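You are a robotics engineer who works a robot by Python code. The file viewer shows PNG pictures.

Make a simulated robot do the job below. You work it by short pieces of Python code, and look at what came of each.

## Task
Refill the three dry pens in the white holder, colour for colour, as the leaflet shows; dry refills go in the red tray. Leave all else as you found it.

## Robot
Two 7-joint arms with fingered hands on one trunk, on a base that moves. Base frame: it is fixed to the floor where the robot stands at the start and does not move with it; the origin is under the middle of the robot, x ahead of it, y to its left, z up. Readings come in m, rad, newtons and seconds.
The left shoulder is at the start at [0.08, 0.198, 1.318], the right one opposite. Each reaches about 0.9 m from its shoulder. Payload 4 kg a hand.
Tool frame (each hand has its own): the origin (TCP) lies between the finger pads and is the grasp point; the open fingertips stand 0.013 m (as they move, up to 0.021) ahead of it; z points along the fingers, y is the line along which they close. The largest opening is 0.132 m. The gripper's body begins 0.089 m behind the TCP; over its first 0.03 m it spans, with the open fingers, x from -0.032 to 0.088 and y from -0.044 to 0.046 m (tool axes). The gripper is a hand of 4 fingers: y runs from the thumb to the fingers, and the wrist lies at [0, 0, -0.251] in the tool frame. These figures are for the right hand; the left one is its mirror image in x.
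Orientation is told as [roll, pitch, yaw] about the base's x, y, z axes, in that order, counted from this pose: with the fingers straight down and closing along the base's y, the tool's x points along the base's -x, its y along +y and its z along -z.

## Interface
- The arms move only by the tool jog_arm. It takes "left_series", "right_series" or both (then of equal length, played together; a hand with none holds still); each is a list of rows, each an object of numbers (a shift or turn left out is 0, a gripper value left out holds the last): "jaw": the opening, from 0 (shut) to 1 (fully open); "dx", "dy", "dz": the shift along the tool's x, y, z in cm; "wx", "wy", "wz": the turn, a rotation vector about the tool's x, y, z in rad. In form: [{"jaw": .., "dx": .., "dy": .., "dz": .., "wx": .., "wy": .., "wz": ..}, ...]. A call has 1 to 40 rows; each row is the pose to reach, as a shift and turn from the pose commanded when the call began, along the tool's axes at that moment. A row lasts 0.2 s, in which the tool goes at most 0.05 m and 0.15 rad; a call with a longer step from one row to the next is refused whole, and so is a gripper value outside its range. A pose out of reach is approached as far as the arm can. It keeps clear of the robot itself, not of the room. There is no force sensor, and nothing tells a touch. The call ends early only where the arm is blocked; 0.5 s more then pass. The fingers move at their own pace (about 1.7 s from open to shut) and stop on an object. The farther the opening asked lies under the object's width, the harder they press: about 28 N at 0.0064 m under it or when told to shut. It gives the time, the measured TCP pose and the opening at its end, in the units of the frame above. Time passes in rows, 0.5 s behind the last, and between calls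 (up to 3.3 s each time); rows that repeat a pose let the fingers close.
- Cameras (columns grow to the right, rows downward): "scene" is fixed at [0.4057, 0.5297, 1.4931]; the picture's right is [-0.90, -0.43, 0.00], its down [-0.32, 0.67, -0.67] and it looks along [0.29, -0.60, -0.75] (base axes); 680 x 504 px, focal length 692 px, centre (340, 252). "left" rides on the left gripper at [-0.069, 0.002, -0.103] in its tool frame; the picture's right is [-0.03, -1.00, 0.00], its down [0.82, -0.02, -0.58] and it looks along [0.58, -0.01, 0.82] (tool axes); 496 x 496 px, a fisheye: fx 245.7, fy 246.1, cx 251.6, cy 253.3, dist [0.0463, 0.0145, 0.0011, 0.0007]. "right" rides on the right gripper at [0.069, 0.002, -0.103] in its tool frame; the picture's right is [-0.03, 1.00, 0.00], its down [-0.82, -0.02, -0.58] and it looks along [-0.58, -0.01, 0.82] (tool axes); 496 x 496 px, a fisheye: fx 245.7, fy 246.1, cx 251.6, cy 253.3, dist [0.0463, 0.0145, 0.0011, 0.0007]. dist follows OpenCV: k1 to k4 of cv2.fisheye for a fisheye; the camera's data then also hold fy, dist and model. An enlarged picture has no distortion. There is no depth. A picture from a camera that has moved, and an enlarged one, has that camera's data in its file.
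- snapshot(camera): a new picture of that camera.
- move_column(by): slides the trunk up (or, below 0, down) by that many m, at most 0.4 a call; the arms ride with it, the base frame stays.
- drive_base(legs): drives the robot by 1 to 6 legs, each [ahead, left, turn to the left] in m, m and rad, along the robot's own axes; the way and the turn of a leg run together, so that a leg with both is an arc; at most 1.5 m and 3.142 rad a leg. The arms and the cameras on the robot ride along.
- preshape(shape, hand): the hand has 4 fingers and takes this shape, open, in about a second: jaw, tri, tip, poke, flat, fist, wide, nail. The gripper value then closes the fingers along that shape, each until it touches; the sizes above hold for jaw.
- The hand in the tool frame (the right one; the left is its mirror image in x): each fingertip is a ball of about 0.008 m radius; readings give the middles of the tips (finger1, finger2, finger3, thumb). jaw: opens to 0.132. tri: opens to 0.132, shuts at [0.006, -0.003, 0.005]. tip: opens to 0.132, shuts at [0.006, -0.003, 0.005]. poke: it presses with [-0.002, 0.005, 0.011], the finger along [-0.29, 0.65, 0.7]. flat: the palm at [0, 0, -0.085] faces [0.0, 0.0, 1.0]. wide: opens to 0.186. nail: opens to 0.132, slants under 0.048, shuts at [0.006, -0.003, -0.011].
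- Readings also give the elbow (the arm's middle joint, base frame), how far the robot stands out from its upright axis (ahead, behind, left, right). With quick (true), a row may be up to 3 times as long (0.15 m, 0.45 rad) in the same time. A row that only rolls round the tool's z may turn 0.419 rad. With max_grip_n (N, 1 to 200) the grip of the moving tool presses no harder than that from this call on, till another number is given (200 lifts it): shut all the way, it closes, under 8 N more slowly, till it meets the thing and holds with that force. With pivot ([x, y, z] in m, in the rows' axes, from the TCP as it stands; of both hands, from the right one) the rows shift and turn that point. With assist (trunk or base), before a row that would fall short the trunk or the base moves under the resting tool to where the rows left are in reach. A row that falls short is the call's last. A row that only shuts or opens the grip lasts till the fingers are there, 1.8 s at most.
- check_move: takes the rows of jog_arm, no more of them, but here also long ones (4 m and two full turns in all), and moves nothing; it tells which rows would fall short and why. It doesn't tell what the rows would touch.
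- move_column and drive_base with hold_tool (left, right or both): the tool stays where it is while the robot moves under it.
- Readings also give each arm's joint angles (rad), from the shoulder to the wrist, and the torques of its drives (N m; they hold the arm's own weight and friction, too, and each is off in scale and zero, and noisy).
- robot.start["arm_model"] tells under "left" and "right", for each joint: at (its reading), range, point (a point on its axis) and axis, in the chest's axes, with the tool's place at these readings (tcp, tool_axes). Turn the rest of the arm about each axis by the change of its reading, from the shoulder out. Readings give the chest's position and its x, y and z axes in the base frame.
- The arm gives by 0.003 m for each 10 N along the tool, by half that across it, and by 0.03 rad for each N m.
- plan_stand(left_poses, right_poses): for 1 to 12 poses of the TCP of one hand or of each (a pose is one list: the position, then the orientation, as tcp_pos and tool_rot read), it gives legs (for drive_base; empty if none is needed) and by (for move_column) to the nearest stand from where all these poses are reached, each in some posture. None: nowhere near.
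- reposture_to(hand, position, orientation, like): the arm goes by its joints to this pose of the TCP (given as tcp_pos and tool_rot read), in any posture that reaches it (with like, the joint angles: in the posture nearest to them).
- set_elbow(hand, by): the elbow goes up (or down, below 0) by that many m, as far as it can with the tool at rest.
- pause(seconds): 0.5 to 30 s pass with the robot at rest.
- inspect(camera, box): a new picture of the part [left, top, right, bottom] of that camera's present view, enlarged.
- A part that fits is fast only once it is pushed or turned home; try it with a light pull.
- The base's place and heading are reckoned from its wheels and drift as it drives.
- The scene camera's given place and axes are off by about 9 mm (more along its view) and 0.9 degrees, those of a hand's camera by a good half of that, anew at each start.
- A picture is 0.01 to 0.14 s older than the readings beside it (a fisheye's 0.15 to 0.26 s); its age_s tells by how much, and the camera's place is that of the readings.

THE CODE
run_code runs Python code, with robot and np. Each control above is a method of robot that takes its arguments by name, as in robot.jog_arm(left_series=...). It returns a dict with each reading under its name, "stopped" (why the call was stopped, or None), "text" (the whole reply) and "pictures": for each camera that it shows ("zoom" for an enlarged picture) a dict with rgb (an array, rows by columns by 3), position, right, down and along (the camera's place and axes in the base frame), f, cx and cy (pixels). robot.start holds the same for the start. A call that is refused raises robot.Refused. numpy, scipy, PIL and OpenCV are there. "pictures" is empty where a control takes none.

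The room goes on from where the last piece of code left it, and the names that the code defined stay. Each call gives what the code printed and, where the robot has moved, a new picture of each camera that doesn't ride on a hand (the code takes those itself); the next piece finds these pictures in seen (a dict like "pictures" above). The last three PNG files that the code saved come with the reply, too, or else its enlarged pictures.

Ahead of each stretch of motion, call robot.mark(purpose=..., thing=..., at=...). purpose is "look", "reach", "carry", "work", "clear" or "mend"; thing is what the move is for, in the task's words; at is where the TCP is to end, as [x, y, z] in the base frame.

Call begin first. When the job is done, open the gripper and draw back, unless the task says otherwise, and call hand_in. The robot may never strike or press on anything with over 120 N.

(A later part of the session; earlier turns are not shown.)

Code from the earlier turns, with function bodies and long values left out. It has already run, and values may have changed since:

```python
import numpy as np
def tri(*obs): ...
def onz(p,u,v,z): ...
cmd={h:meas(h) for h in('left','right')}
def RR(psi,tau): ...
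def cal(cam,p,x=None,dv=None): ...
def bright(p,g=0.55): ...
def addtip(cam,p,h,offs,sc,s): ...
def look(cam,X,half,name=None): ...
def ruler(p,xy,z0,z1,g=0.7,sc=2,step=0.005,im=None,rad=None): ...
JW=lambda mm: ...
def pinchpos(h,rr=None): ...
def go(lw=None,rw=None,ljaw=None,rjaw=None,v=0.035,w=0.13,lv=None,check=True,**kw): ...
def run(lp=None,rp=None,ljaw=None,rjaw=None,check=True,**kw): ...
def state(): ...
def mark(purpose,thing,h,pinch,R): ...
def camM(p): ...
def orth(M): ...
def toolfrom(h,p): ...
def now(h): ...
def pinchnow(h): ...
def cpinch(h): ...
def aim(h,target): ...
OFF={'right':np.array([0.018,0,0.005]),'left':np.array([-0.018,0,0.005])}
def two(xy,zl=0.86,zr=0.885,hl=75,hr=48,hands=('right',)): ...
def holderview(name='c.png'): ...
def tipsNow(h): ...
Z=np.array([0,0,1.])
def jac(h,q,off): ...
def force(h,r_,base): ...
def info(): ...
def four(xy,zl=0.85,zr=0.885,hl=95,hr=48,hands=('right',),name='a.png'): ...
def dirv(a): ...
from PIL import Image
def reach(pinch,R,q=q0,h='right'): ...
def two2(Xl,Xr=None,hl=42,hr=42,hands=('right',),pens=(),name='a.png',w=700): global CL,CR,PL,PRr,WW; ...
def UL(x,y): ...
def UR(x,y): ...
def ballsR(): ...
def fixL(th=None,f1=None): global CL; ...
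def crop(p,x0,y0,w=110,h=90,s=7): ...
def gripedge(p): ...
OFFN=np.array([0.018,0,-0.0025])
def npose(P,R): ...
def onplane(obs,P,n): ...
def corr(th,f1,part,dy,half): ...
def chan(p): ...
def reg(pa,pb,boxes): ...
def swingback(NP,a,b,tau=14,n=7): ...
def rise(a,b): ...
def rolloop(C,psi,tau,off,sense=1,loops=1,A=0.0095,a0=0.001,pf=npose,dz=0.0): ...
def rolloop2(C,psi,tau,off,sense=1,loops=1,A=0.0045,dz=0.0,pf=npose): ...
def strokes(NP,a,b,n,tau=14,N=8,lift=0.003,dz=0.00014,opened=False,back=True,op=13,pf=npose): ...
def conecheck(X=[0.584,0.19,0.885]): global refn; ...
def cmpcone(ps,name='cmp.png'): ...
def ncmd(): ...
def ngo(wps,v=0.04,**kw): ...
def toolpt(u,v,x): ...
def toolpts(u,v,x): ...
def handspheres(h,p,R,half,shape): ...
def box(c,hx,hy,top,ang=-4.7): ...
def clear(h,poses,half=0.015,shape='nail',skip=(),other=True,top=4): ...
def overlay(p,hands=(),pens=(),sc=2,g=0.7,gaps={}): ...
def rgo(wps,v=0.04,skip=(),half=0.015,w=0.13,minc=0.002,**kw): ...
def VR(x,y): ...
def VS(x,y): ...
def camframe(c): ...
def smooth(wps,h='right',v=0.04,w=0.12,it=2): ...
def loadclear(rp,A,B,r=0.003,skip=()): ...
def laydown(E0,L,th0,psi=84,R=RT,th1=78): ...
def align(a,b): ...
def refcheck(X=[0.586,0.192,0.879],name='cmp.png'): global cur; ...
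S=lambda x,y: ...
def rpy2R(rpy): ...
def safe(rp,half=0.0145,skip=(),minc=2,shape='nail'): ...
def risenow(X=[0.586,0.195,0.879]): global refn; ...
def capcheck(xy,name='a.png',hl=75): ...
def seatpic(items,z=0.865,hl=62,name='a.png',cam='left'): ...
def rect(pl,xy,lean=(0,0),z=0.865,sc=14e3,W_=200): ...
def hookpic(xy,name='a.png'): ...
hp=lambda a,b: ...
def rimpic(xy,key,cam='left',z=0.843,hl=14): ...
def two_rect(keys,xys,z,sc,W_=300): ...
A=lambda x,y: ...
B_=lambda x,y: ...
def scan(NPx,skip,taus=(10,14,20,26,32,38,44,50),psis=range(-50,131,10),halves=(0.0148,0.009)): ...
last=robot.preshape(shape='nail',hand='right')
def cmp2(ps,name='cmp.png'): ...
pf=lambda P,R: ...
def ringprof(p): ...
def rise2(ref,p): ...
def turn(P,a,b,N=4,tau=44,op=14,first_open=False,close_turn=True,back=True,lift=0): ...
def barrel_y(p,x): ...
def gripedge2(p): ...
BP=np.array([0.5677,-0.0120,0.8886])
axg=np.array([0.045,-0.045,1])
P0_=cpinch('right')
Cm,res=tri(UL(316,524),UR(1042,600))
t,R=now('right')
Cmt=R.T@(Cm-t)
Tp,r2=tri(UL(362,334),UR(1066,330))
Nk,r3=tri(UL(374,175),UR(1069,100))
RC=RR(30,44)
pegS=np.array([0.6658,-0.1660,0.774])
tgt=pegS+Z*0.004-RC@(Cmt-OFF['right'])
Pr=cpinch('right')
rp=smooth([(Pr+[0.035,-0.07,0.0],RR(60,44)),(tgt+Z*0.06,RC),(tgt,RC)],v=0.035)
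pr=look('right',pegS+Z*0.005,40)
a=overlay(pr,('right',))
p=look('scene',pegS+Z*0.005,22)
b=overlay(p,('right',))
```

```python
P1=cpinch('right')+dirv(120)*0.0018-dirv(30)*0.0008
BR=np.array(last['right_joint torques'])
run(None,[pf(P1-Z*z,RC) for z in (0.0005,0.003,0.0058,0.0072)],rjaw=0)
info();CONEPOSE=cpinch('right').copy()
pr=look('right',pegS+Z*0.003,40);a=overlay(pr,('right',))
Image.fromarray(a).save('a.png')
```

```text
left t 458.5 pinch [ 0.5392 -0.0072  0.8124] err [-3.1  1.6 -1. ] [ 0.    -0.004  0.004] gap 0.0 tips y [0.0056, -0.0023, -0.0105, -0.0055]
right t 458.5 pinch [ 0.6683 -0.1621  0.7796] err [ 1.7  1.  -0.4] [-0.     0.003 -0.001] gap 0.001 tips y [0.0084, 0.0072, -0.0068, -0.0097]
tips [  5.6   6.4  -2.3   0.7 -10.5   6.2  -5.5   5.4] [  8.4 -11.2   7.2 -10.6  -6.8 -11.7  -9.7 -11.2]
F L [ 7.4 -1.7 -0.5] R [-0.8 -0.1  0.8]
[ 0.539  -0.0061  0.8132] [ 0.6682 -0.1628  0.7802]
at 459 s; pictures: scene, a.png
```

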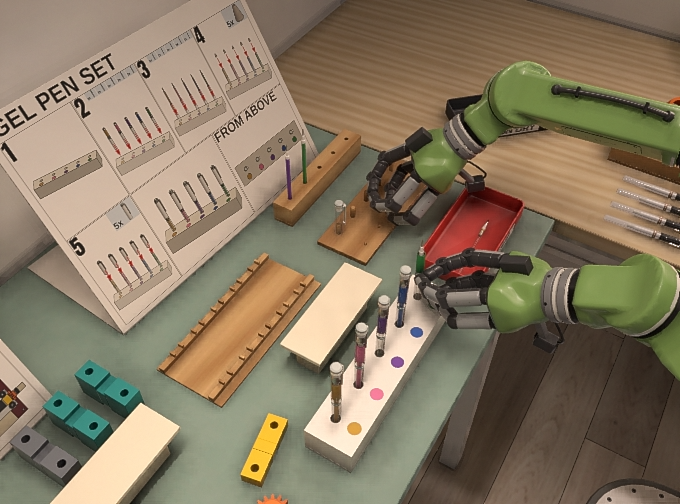

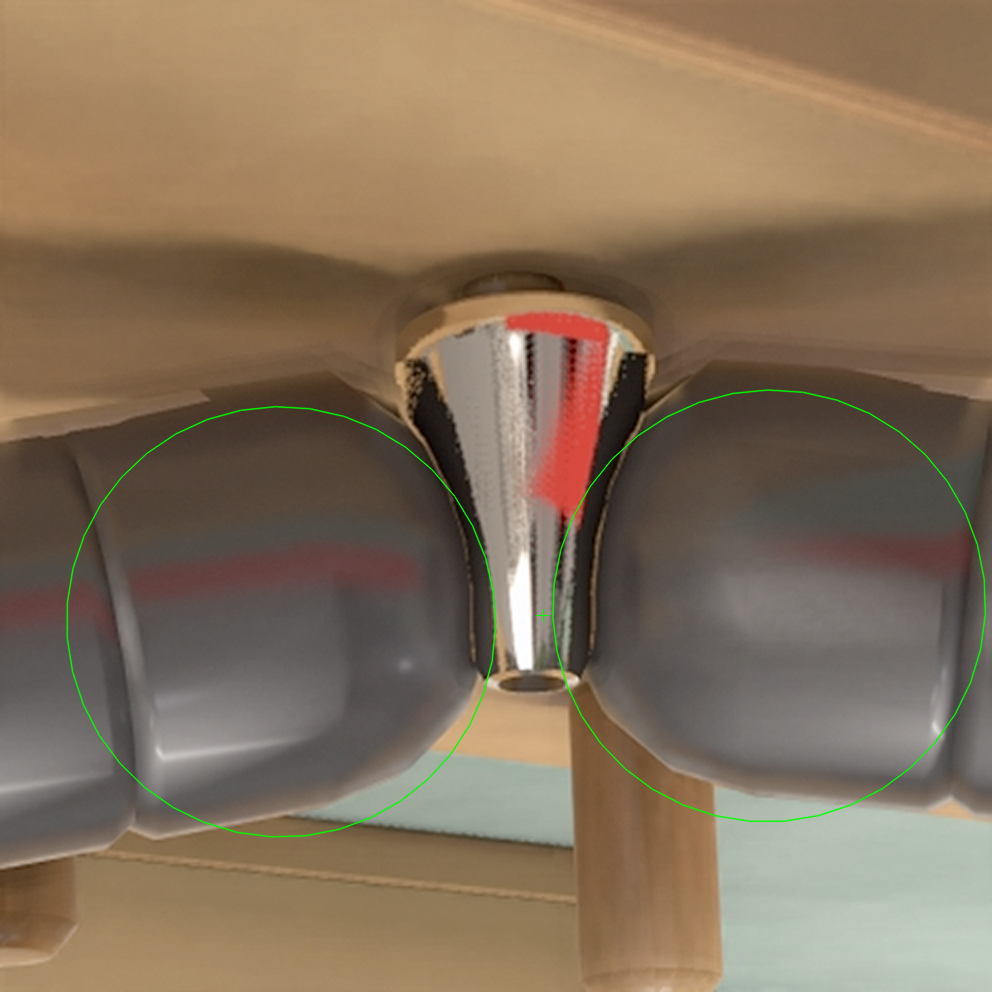

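```python
NK=np.array([0.5680,-0.0108,0.8826])
scan(NK,('green',),taus=(8,14,20,26),psis=range(-40,111,10),halves=(0.012,0.007))
```

```text
-40  -30  -20  -10    0   10   20   30   40   50   60   70   80   90  100  110
  8  15b   8b   2b  -2b  -3b   1b   4b  -3b  -7b  -9b  -6b  -2b   1b   3b   1b  -2b 
 14  12b   6b   0b  -3b  -2b   2b   4b  -1b  -6b  -6b  -3b   0b   2b   4b   2b   0b 
 20   9b   3b  -2b  -4b  -1b   4b   5b   0b  -4b  -2b   0b   3b   4b   6b   5b   3b 
 26   6b   0b  -4b  -4b   0b   6b   6b   1b   0b   2b   4b   6b   6b   7b   7b   6b
at 459 s; pictures: none, as the robot has not moved
```

```python
P0_=cpinch('right')-Z*0.0014;CONEPOSE=P0_.copy()
RN=RR(88,18)
robot.mark(purpose='clear',thing='green pen cone on its peg',at=list(map(float,pf(P0_+Z*0.02,RC)[0])))
run(None,[pf(P0_,RC),pf(P0_,RC),pf(P0_,RC),pf(P0_+Z*0.008,RC),pf(P0_+Z*0.022,RC)],rjaw=[0,0,JW(13)])
pr=look('right',pegS+Z*0.003,40);Image.fromarray(overlay(pr,())[200:800,200:800]).save('b.png')
B1=NK+Z*0.003-RN@(OFFN-OFF['right'])
rp=smooth([(P0_+Z*0.14+[-0.02,0.02,0],RR(45,36)),(B1+Z*0.055,RN),(B1,RN)],v=0.035)
safe(rp,half=0.0125,skip=('green','S2'))
robot.mark(purpose='reach',thing='dry green refill',at=list(map(float,npose(NK,RN)[0])))
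run(None,rp,rjaw=JW(9))
two2(NK+Z*0.003,hl=36,hr=40,hands=(),name='a.png');BR=np.array(last['right_joint torques'])
```

```text
left t 460.8 pinch [ 0.5392 -0.0071  0.8124] err [-3.1  1.7 -1. ] [ 0.    -0.004  0.004] gap 0.0 tips y [0.0056, -0.0023, -0.0105, -0.0055]
right t 460.8 pinch [ 0.6654 -0.1627  0.8017] err [-1.2  0.4  1.1] [-0.     0.003 -0.001] gap 0.0127 tips y [0.0151, 0.0148, -0.0141, -0.0152]
12 rows; blue clip 7(idleFnail,row 11); blue 10(idleFnail,row 11); other hand 25(idleF0,row 11); P3 34(workT0,row 0)
left t 463.7 pinch [ 0.5391 -0.0072  0.8125] err [-3.2  1.6 -0.9] [-0.001 -0.004  0.002] gap 0.0 tips y [0.0056, -0.0023, -0.0105, -0.0055]
right t 463.7 pinch [ 0.5681 -0.0135  0.8948] err [ 0.2 -0.1  1.1] [ 0.001 -0.002  0.001] gap 0.0089 tips y [0.0116, 0.0131, -0.0121, -0.0123]
at 464 s; pictures: scene, b.png, a.png
```

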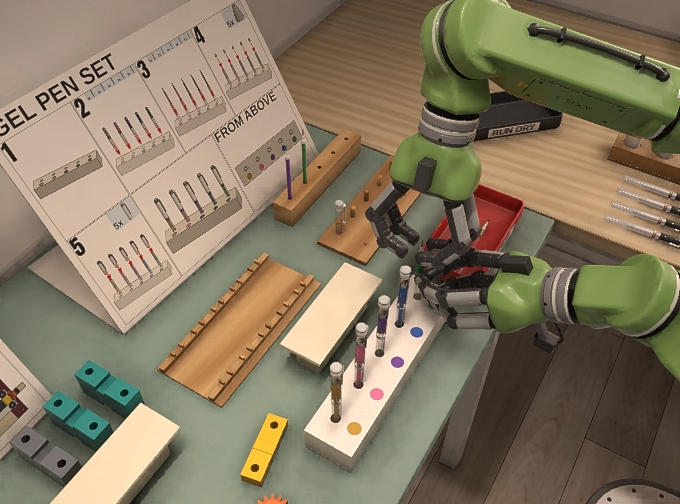

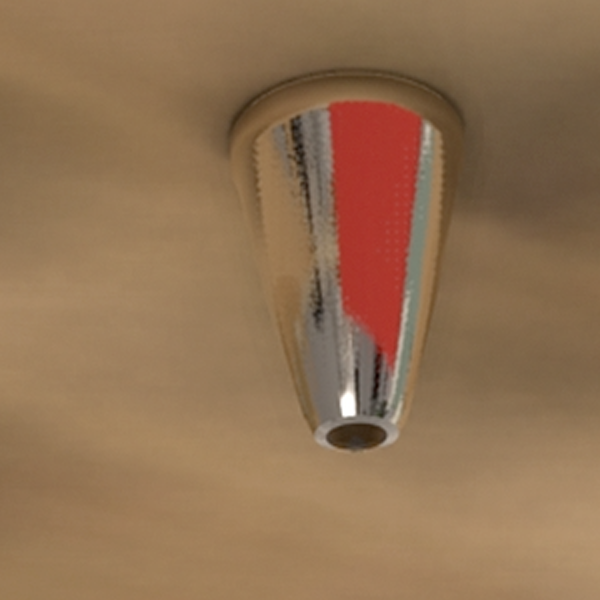

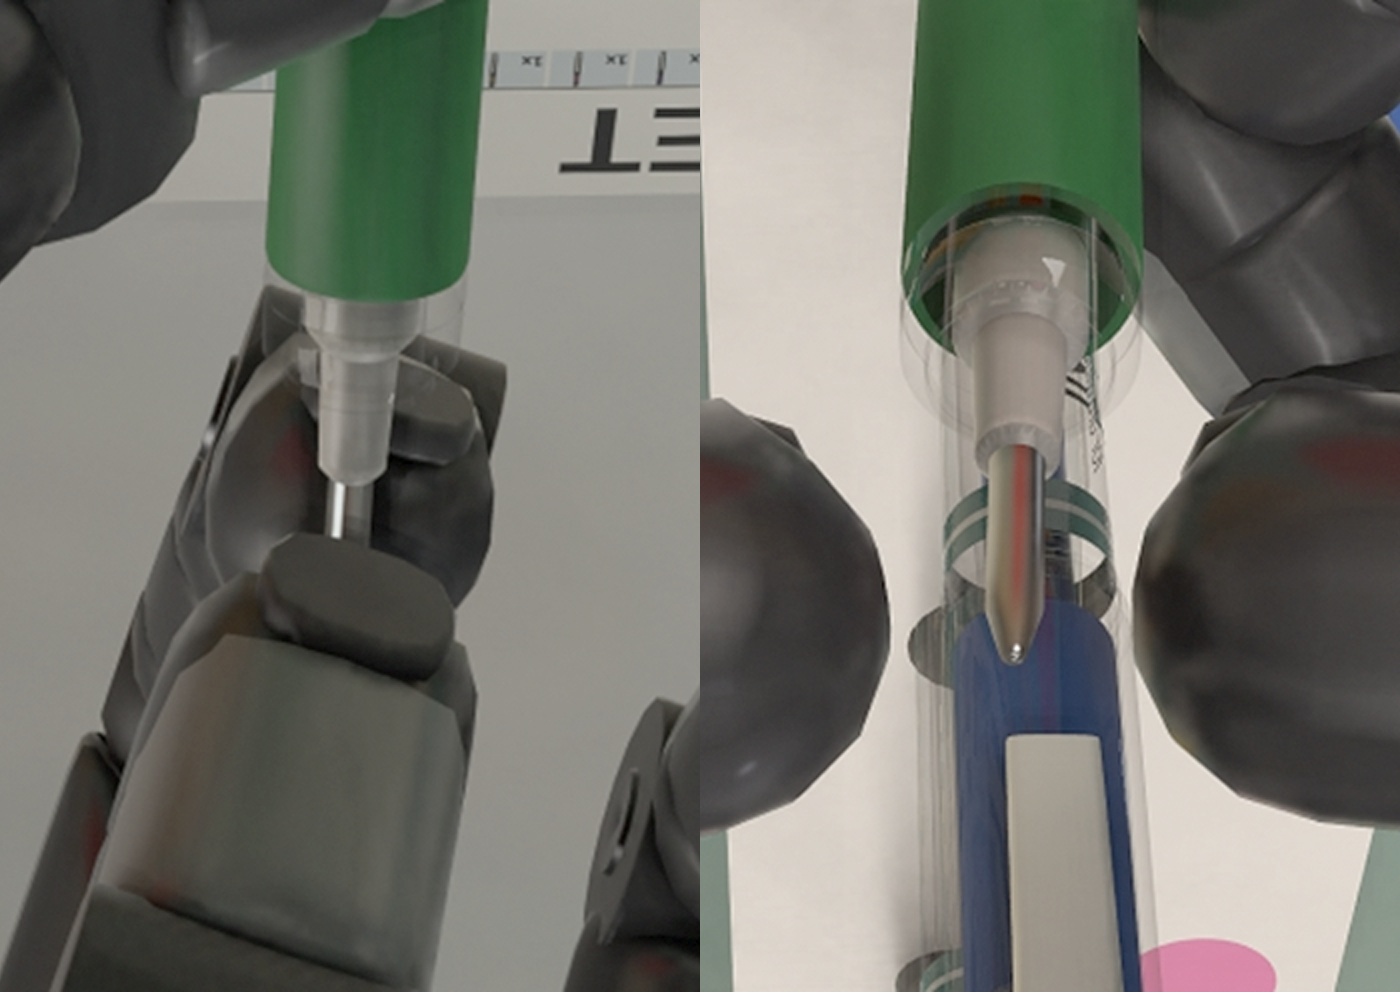

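```python
ND=ncmd()+np.array([-0.0003,-0.0007,-0.0040])
run(None,[npose(ND+Z*0.001,RN),npose(ND,RN),npose(ND,RN),npose(ND,RN)],rjaw=[JW(9)]*3+[0],max_grip_n=10)
two2(NK+Z*0.003,hl=36,hr=40,hands=(),name='a.png');info()
```

```text
left t 465.3 pinch [ 0.5393 -0.007   0.8124] err [-3.   1.8 -1. ] [-0.001 -0.004  0.002] gap 0.0 tips y [0.0056, -0.0023, -0.0105, -0.0055]
right t 465.3 pinch [ 0.5683 -0.0144  0.8889] err [ 0.7 -0.3 -0.8] [ 0.001 -0.002  0.002] gap 0.0 tips y [0.0072, 0.0061, -0.0057, -0.0083]
tips [  5.6   6.4  -2.3   0.7 -10.5   6.2  -5.5   5.4] [  7.2 -10.6   6.1 -11.1  -5.7 -11.6  -8.3 -11.5]
F L [ 6.4 -1.2  0.2] R [ 0.8  0.4 -0. ]
[ 0.5391 -0.0058  0.8132] [ 0.5684 -0.0134  0.8896]
at 465 s; pictures: scene, a.png
```

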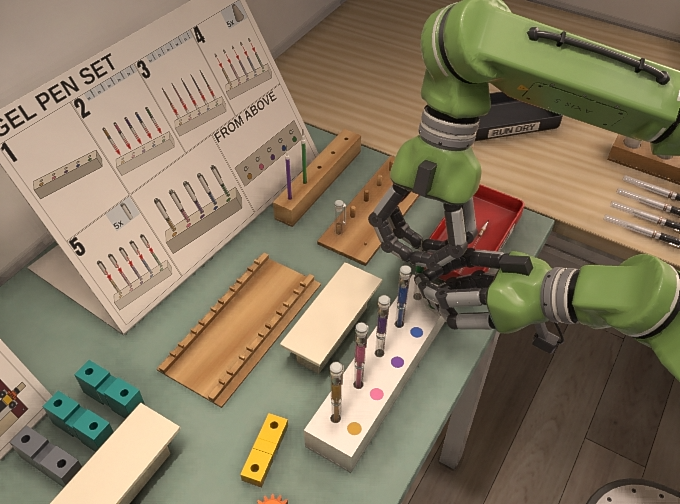

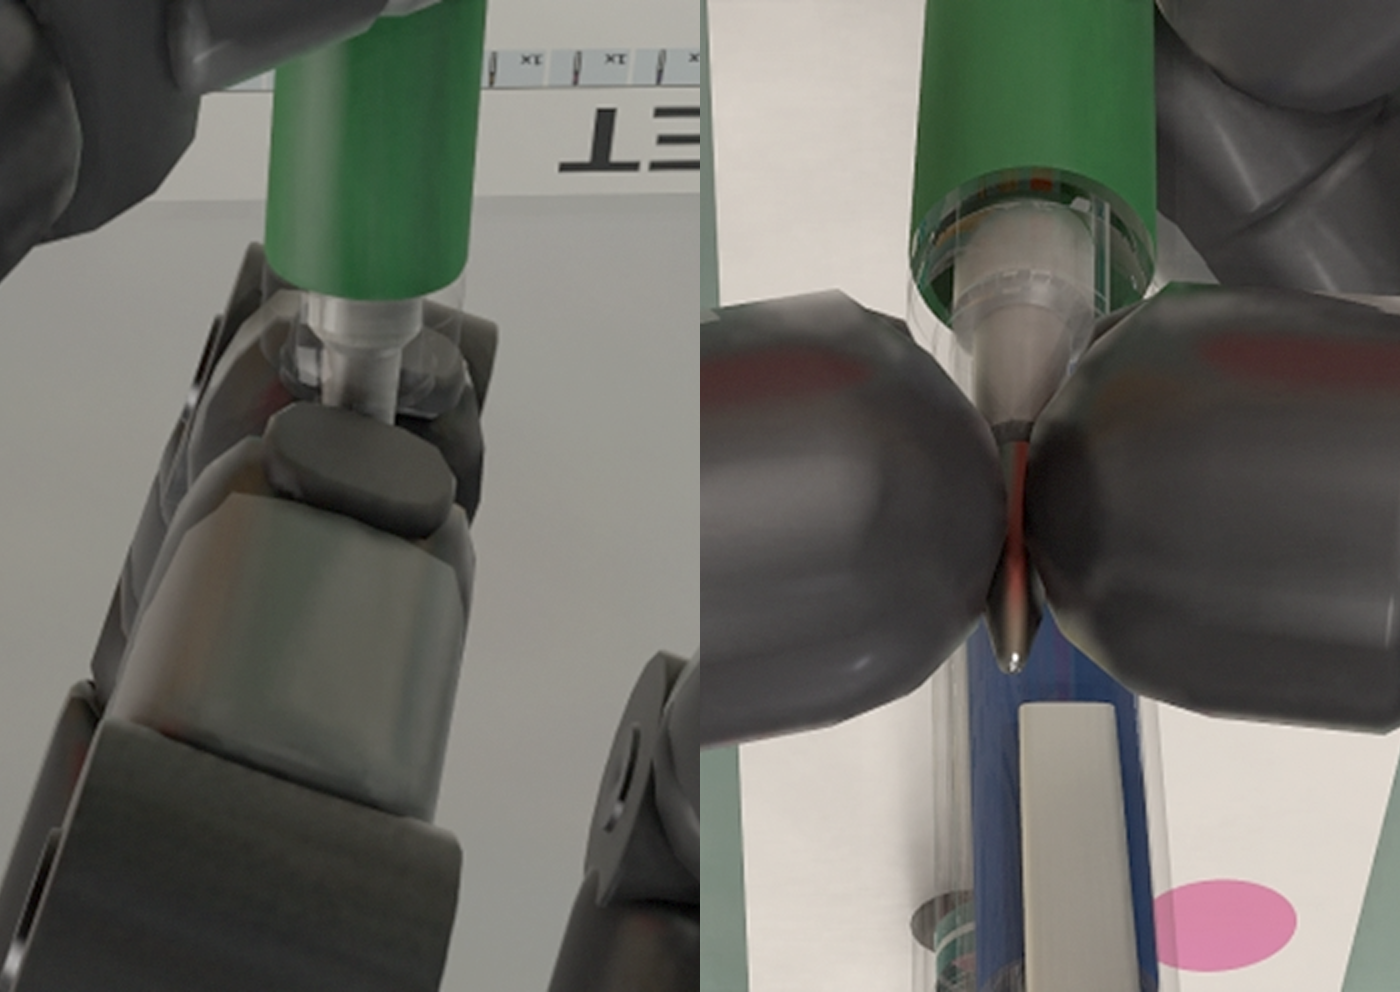

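```python
axg=np.array([0.043,-0.040,1.])
robot.mark(purpose='work',thing='dry green refill: pull out',at=list(map(float,npose(ND+axg*0.012,RN)[0])))
run(None,[npose(ND+axg*z,RN) for z in (0,0,0.002,0.005,0.008,0.012)],rjaw=0,max_grip_n=200)
two2(NK+Z*0.003,hl=42,hr=45,hands=(),name='a.png');info()
```

```text
left t 467.0 pinch [ 0.5392 -0.0071  0.8124] err [-3.1  1.7 -1. ] [-0.001 -0.004  0.002] gap 0.0 tips y [0.0048, -0.0023, -0.0105, -0.0055]
right t 467.0 pinch [ 0.5679 -0.0138  0.9017] err [-0.2  0.8  0. ] [ 0.001 -0.     0.003] gap 0.0 tips y [0.0078, 0.0043, -0.0041, -0.0055]
tips [  4.8   6.8  -2.3   0.7 -10.5   6.2  -5.5   5.4] [  7.8  -9.1   4.3 -13.6  -4.1 -13.1  -5.5 -10.9]
F L [ 7.7 -1.1 -0.4] R [-0.2 -0.4  0.4]
[ 0.539  -0.0059  0.8132] [ 0.5695 -0.0129  0.9018]
at 467 s; pictures: scene, a.png
```

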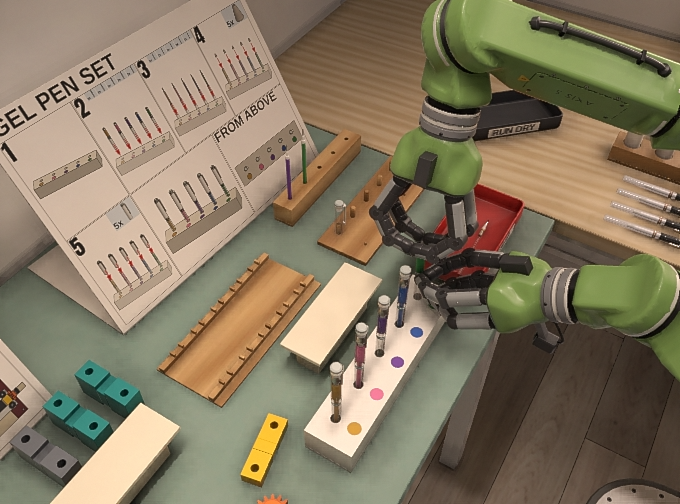

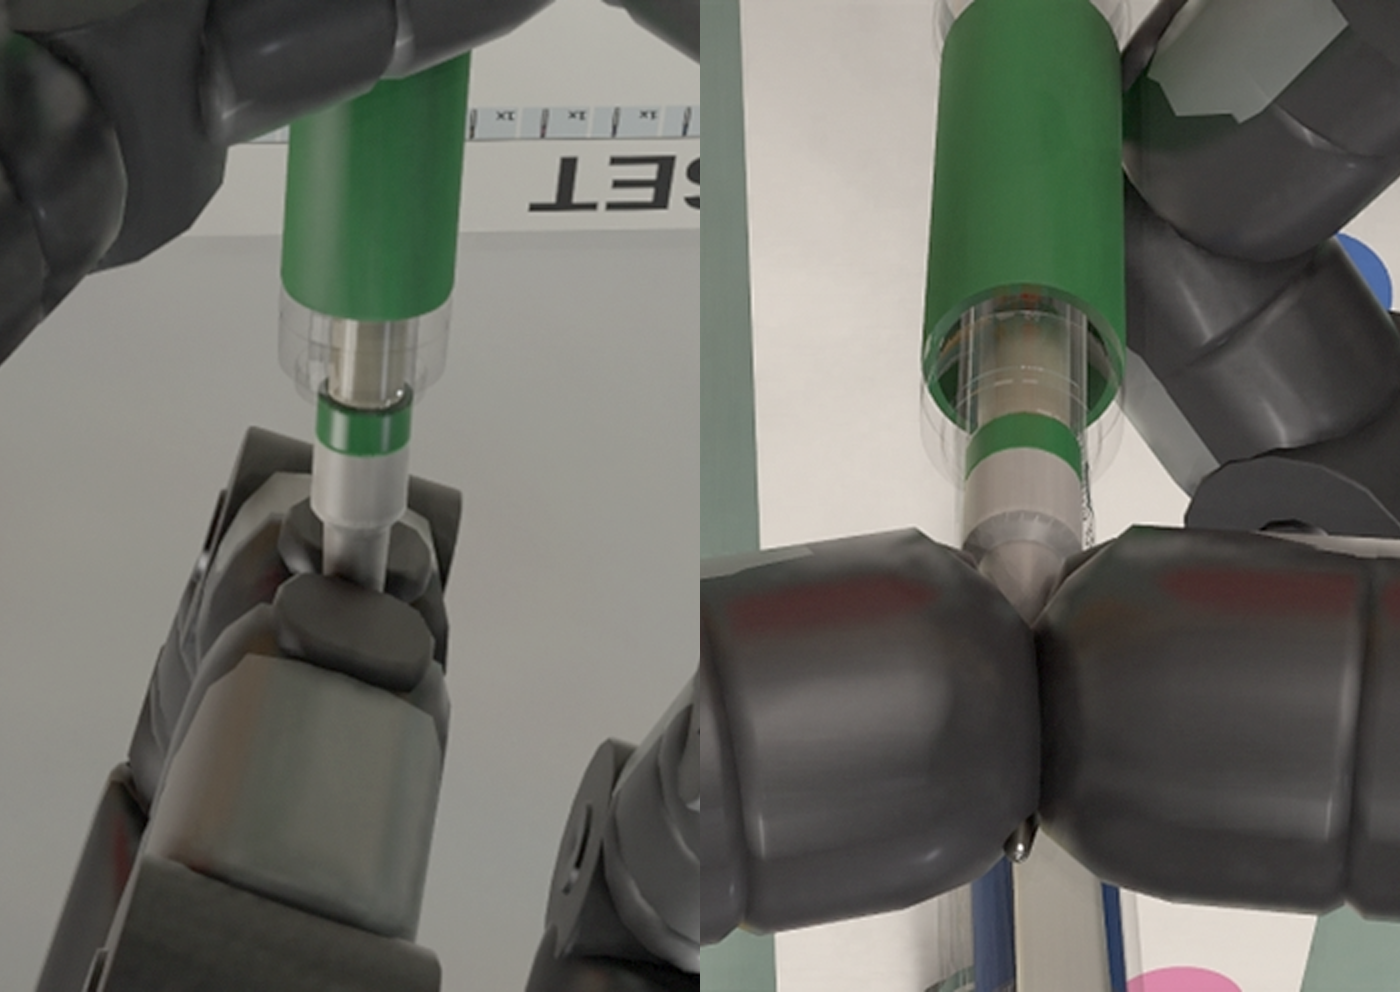

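```python
RT=RR(84,20);hov=np.array([0.550,-0.118,0.763+0.116+0.018])
robot.mark(purpose='carry',thing='dry green refill to the red tray',at=list(map(float,pf([0.539,-0.221,0.795],RR(84,56))[0])))
rp=[npose(ND+axg*z,RN) for z in (0.02,0.035,0.055,0.075,0.095,0.112,0.125,0.134)]
c0=cmd['right'];cmd['right']=rp[-1];Pb=cpinch('right');hb=hov-RT@(OFFN-OFF['right'])
rp+=smooth([(Pb+[-0.003,-0.012,0.008],RN),(np.r_[hb[:2],0.99]+[0.003,0.005,0],RT),(hb,RT)],v=0.03);cmd['right']=c0
Et=OFFN+RN.T@(-Z*0.118)
safe(rp[1:],half=0.007,skip=('green',));print(loadclear(rp[7:],OFFN,Et,skip=('green clip','tray')));print([np.round(p+R@Et,3) for p,R in rp[7:]])
run(None,rp,rjaw=0)
p=look('scene',[0.545,-0.14,0.81],60);pr=look('right',[0.55,-0.118,0.80],110)
Image.fromarray(np.hstack([overlay(p,())[:992,200:1160],overlay(pr,())[:,146:846]])).save('a.png')
```

```text
15 rows; blue 28(idleFnail,row 0); blue clip 29(idleFnail,row 0); other hand 42(workF1,row 0); purple clip 64(idleFnail,row 0)
[('green', 4, 0), ('table', 16, 8), ('blue clip', 47, 0), ('blue', 51, 0)]
[array([ 0.573, -0.017,  0.898]), array([ 0.571, -0.028,  0.902]), array([ 0.566, -0.052,  0.893]), array([ 0.561, -0.074,  0.882]), array([ 0.556, -0.094,  0.867]), array([ 0.553, -0.107,  0.844]), array([ 0.552, -0.112,  0.819]), array([ 0.551, -0.113,  0.792]), array([ 0.55 , -0.114,  0.779])]
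left t 470.7 pinch [ 0.5392 -0.0071  0.8124] err [-3.1  1.7 -1. ] [ 0.    -0.004  0.004] gap 0.0 tips y [0.0064, -0.0023, -0.0103, -0.0055]
right t 470.7 pinch [ 0.5487 -0.1201  0.9041] err [-1.1  0.8 -0.8] [0.002 0.001 0.003] gap 0.0 tips y [0.006, 0.0047, -0.0048, -0.0071]
at 471 s; pictures: scene, a.png
```

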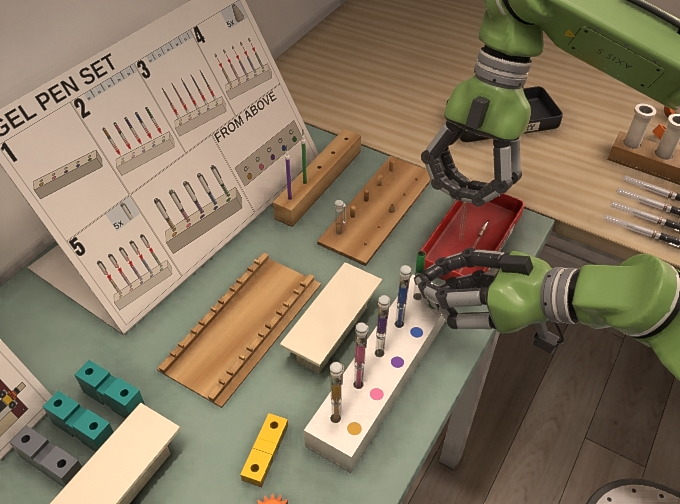

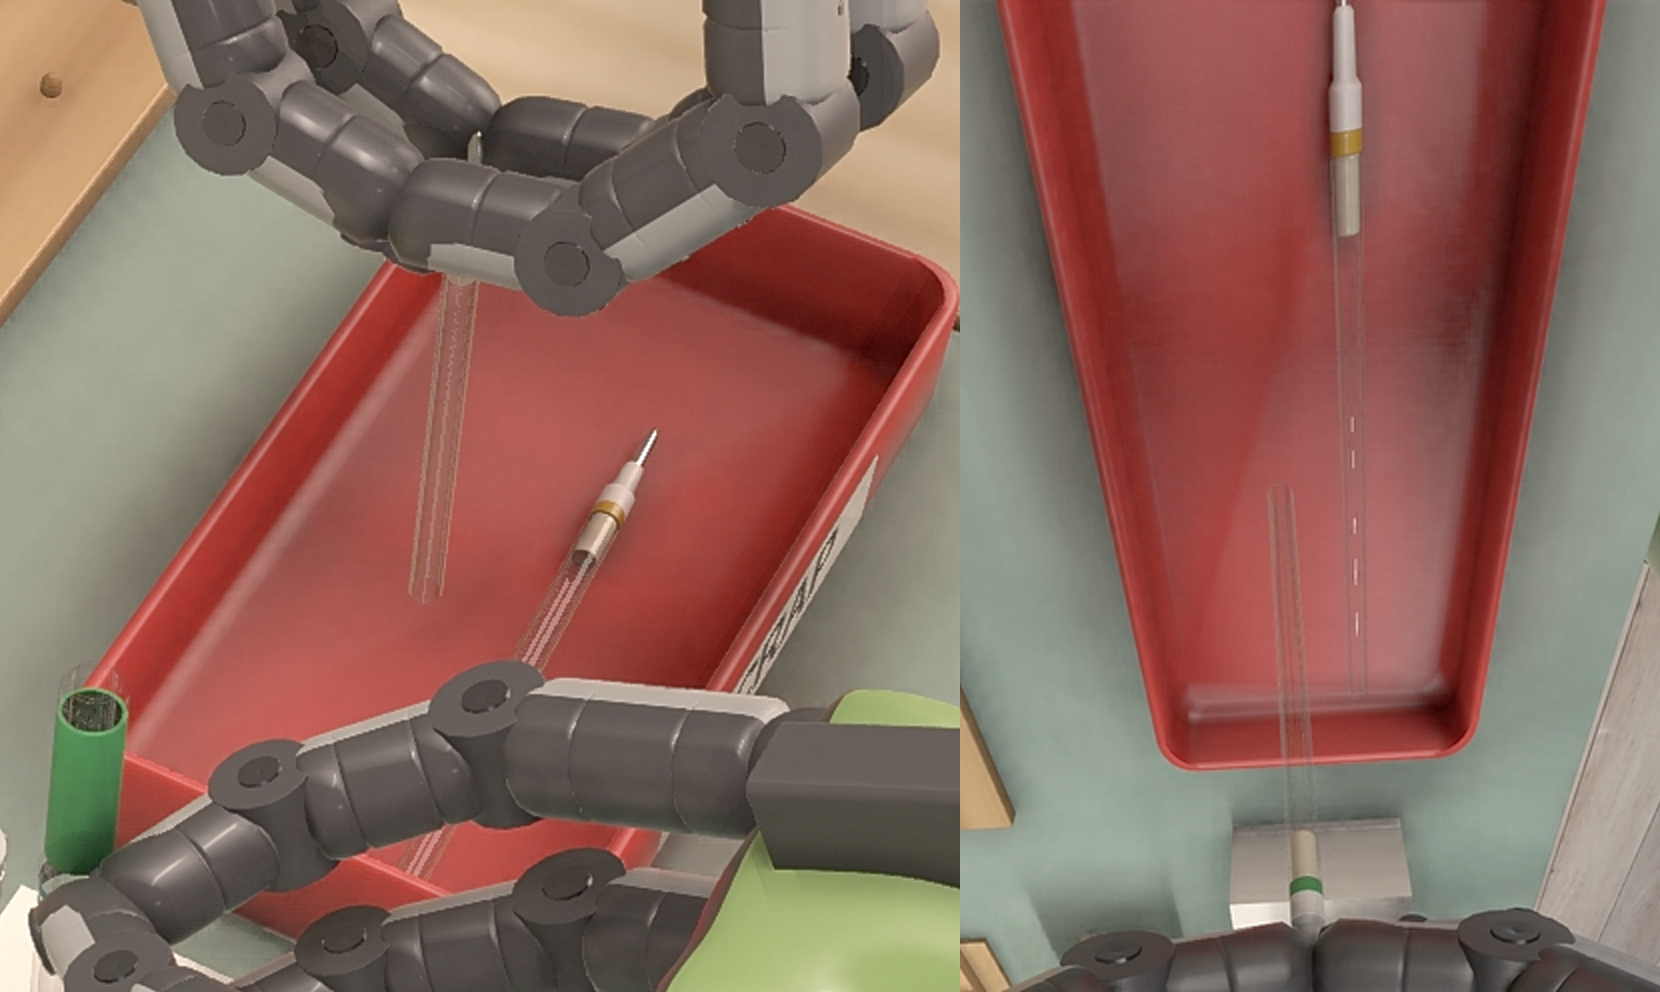

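```python
cr=cal('right',pr);cs=cal('scene',p)
E,res=tri((cs,(425+200)/2,592/2),(cr,(1280-960+146)/2,496/2));t,R=now('right');N=t+R@OFFN;print(E,res,N,N-E,np.linalg.norm(N-E))
```

```text
[ 0.5515 -0.1408  0.7853] [0.0, 0.0] [ 0.55   -0.1164  0.8964] [-0.0015  0.0243  0.1112] 0.11382364095663314
at 471 s; pictures: none, as the robot has not moved
```

```python
E0=np.array([0.553,-0.106,0.7645]);L=0.1145;d=dirv(84)
def arcpose(th,tau,dz=0): t_=np.radians(th);return npose(E0+L*(-np.sin(t_)*d+np.cos(t_)*Z)+Z*dz,RR(84,tau))
rp=[arcpose(4,26,0.012),arcpose(4,32,0.006),arcpose(5,37,0.001),arcpose(11,41),arcpose(21,46),arcpose(33,51),arcpose(46,55),arcpose(59,57),arcpose(71,58),arcpose(78,58)]
print([np.round(p+R@OFF['right'],3) for p,R in rp]);safe(rp,half=0.007,skip=('tray',))
run(None,rp,rjaw=0)
p=look('scene',[0.54,-0.17,0.79],70);pr=look('right',pinchnow('right'),110)
Image.fromarray(np.hstack([overlay(p,())[:992,200:1160],overlay(pr,())[:,146:846]])).save('a.png')
```

```text
[array([ 0.552, -0.118,  0.898]), array([ 0.552, -0.118,  0.892]), array([ 0.551, -0.121,  0.886]), array([ 0.55 , -0.133,  0.883]), array([ 0.548, -0.153,  0.877]), array([ 0.546, -0.175,  0.866]), array([ 0.544, -0.195,  0.849]), array([ 0.542, -0.211,  0.828]), array([ 0.541, -0.221,  0.806]), array([ 0.541, -0.225,  0.793])]
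10 rows; table 24(workFnail,row 9); other hand 43(idleF0,row 1); board 60(workT1,row 9); green clip 61(idleTnail,row 0)
left t 473.2 pinch [ 0.5393 -0.0075  0.8124] err [-3.   1.3 -1. ] [ 0.    -0.004  0.004] gap 0.0 tips y [0.0064, -0.0023, -0.0099, -0.0055]
right t 473.2 pinch [ 0.541  -0.2235  0.7918] err [ 0.4  1.1 -1. ] [-0.001 -0.003  0.002] gap 0.0 tips y [0.0046, 0.0047, -0.0048, -0.0042]
at 473 s; pictures: scene, a.png
```

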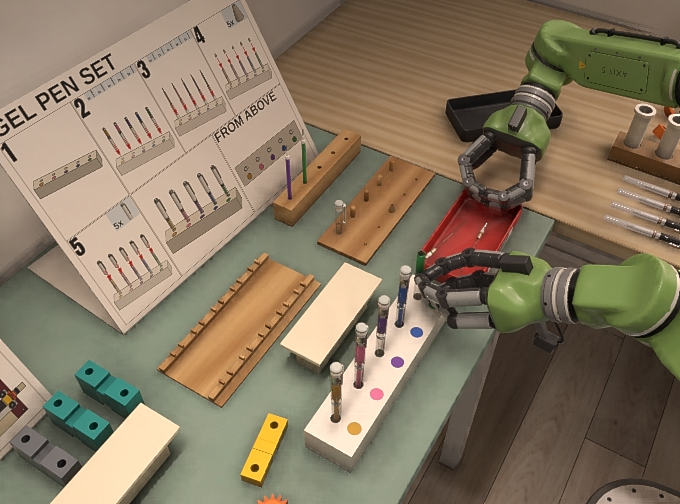

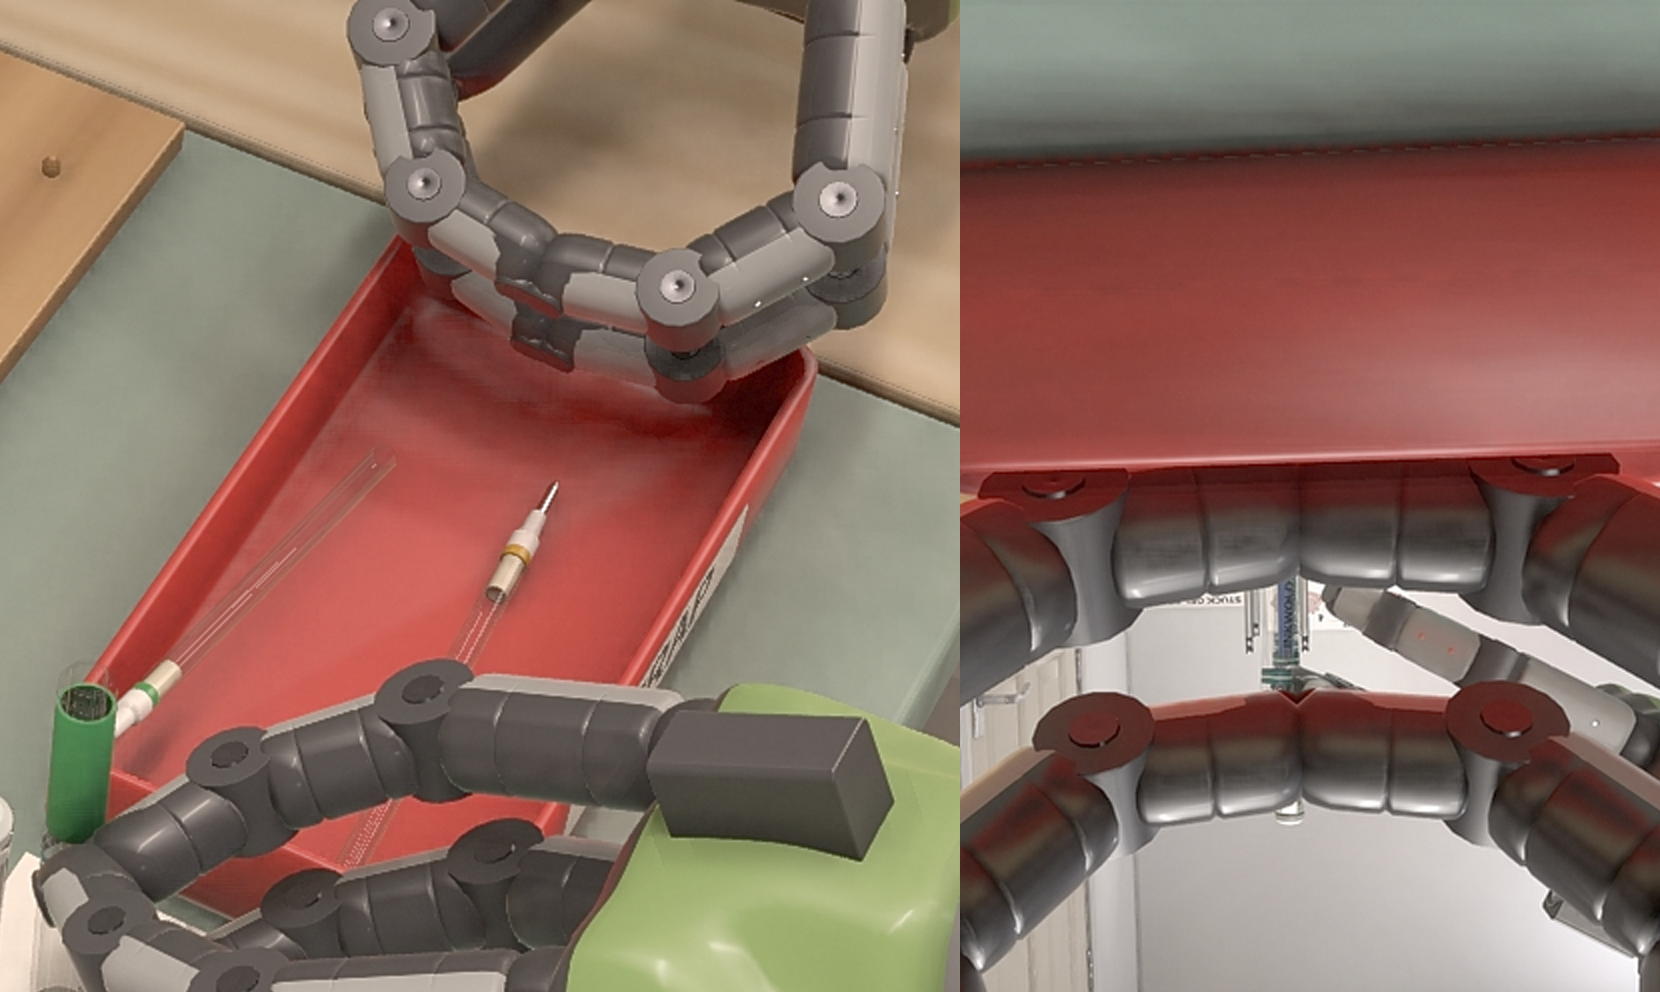

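```python
cs=cal('scene',p)
for uv in ((378,460),(145,692)):
    print(uv,[np.round(onz(cs,(uv[0]+200)/2,uv[1]/2,z),4) for z in (0.766,0.78,0.79)])
pl=look('left',[0.585,-0.10,0.79],60);ps_=look('scene',[0.59,-0.10,0.785],25)
Image.fromarray(np.hstack([overlay(pl,()),overlay(ps_,())[:992,200:1160]])).save('a.png')
```

```text
(378, 460) [array([ 0.5678, -0.1976,  0.766 ]), array([ 0.5647, -0.1834,  0.78  ]), array([ 0.5624, -0.1732,  0.79  ])]
(145, 692) [array([ 0.5868, -0.1162,  0.766 ]), array([ 0.5834, -0.1036,  0.78  ]), array([ 0.5809, -0.0946,  0.79  ])]
at 473 s; pictures: a.png
```

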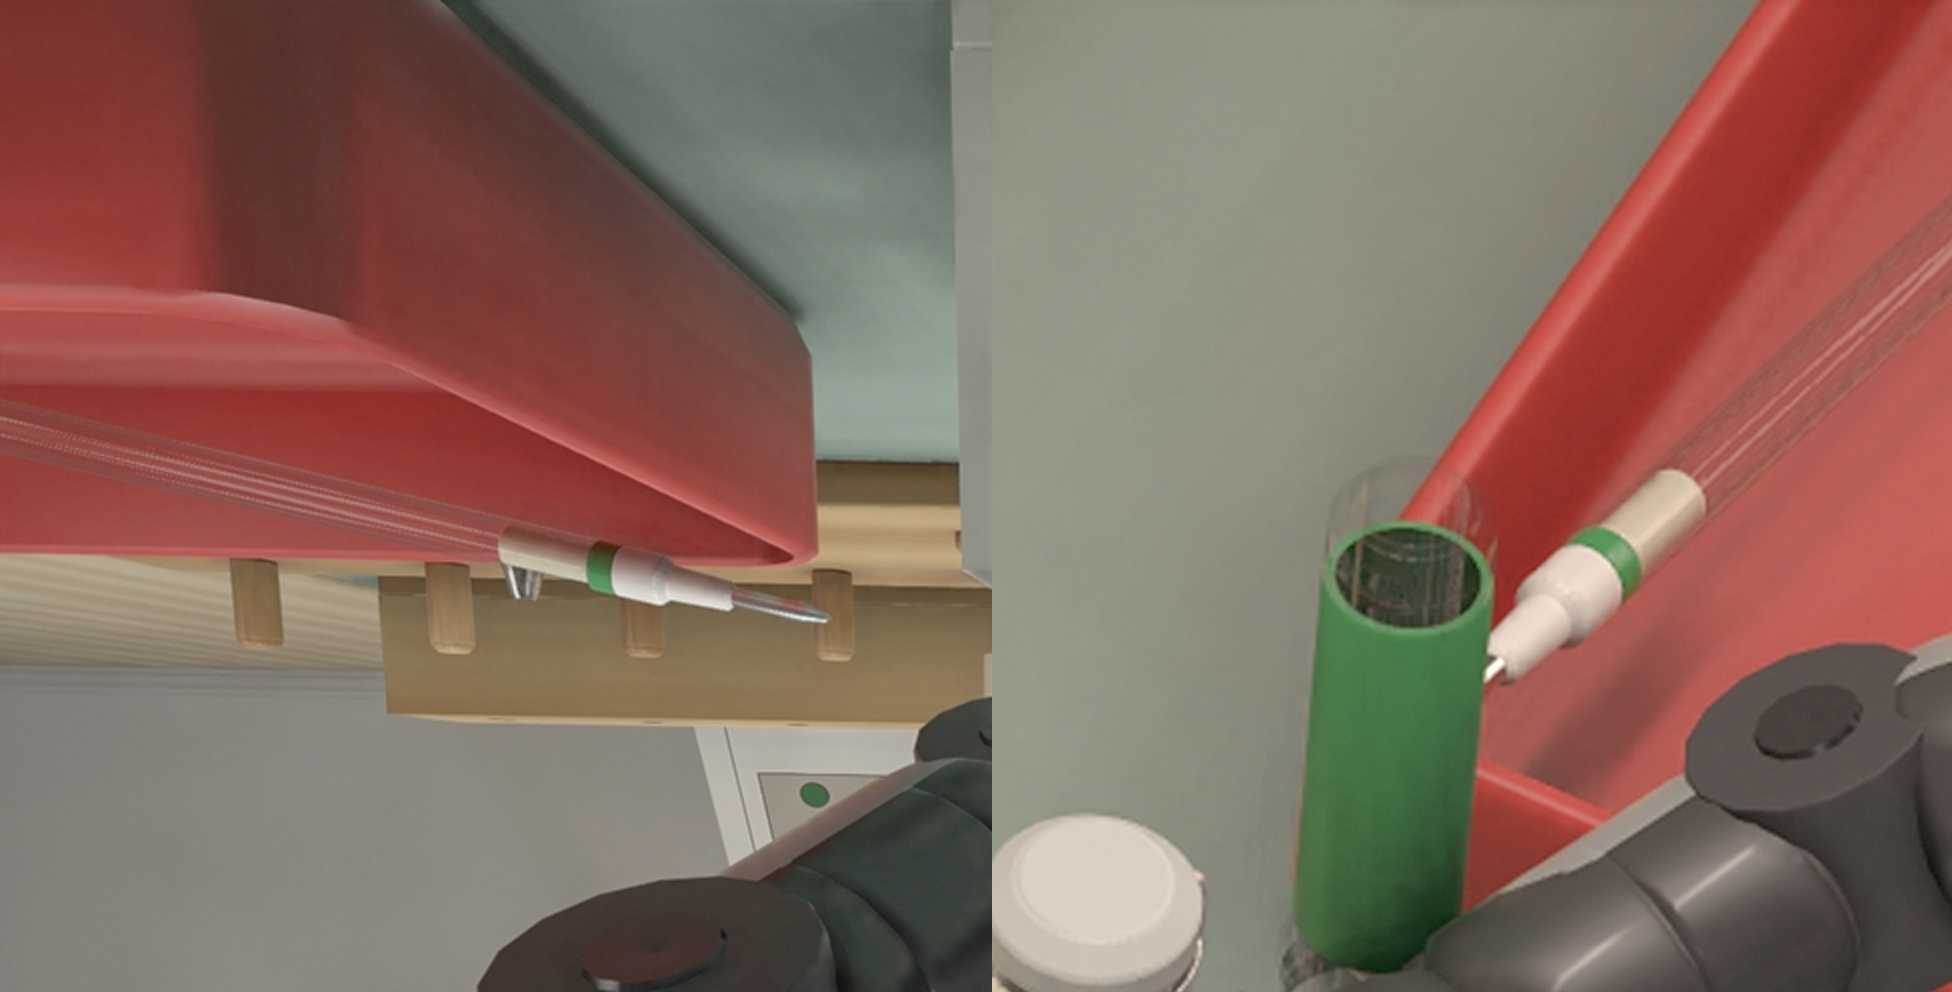

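```python
cl=cal('left',pl);cs2=cal('scene',ps_)
A=lambda x,y:(cl,x/2,y/2);B_=lambda x,y:(cs2,(x-992+200)/2,y/2)
Rg,r1=tri(A(602,567),B_(1605,560));Nt,r2=tri(A(730,597),B_(1499,660));Fo,r3=tri(A(502,545),B_(1683,492));print(Rg,r1,Nt,r2,Fo,r3)
u=(Nt-Fo)/np.linalg.norm(Nt-Fo);print(u,'end',Nt-u*0.118)
print('rim far corner',[np.round(onz(*A(812,552),z),4) for z in (0.785,0.79,0.795)])
print('rim on scene',[np.round(onz(*B_(1500,775),z),4) for z in (0.785,0.79,0.795)])
p=look('scene',[0.55,-0.15,0.79],70,'b.png')
```

```text
[ 0.5782 -0.0937  0.791 ] [0.0001, 0.0001] [ 0.5805 -0.0799  0.7937] [0.0003, 0.0003] [ 0.5762 -0.1039  0.7889] [0.0003, 0.0003]
[0.1743 0.9658 0.1918] end [ 0.56   -0.1939  0.7711]
rim far corner [array([ 0.6031, -0.0808,  0.785 ]), array([ 0.5731, -0.0668,  0.79  ]), array([ 0.5432, -0.0528,  0.795 ])]
rim on scene [array([ 0.5789, -0.0775,  0.785 ]), array([ 0.5776, -0.0732,  0.79  ]), array([ 0.5764, -0.0688,  0.795 ])]
at 473 s; pictures: b.png
```

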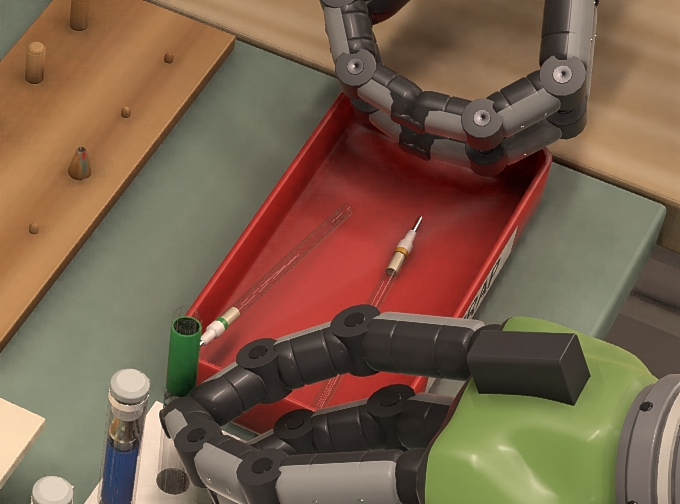

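```python
RM=RR(80,35);NM=Rg-u*0.004+Z*0.0003;print(NM)
BM=NM-RM@(OFFN-OFF['right']);Pr=cpinch('right')
rp=smooth([(Pr+[0.003,0.01,0.035],RR(83,52)),(BM+Z*0.03,RM),(BM+Z*0.003,RM)],v=0.03)
safe(rp[1:],half=0.014,skip=(),minc=0)
robot.mark(purpose='mend',thing='dry green refill, propped on the tray rim',at=list(map(float,npose(NM,RM)[0])))
run(None,rp,rjaw=[0,0]+[JW(9)]*(len(rp)-2))
pl=look('left',NM,35);pr=look('right',NM,55)
Image.fromarray(np.hstack([overlay(pl,())[:,146:846],overlay(pr,('right',))[:,146:846]])).save('a.png');BR=np.array(last['right_joint torques'])
```

```text
[ 0.5775 -0.0976  0.7905]
6 rows; tray 2(workFnail,row 5); other hand 14(idleF1,row 4); holder 30(idleFnail,row 5); table 30(workFnail,row 5)
left t 475.2 pinch [ 0.5393 -0.0073  0.8124] err [-3.   1.5 -1. ] [ 0.    -0.004  0.004] gap 0.0 tips y [0.0064, -0.0023, -0.0107, -0.005]
right t 475.2 pinch [ 0.5796 -0.1022  0.8   ] err [ 3.   0.2 -0.5] [-0.003 -0.002  0.   ] gap 0.0087 tips y [0.013, 0.013, -0.0125, -0.0129]
at 475 s; pictures: scene, a.png
```

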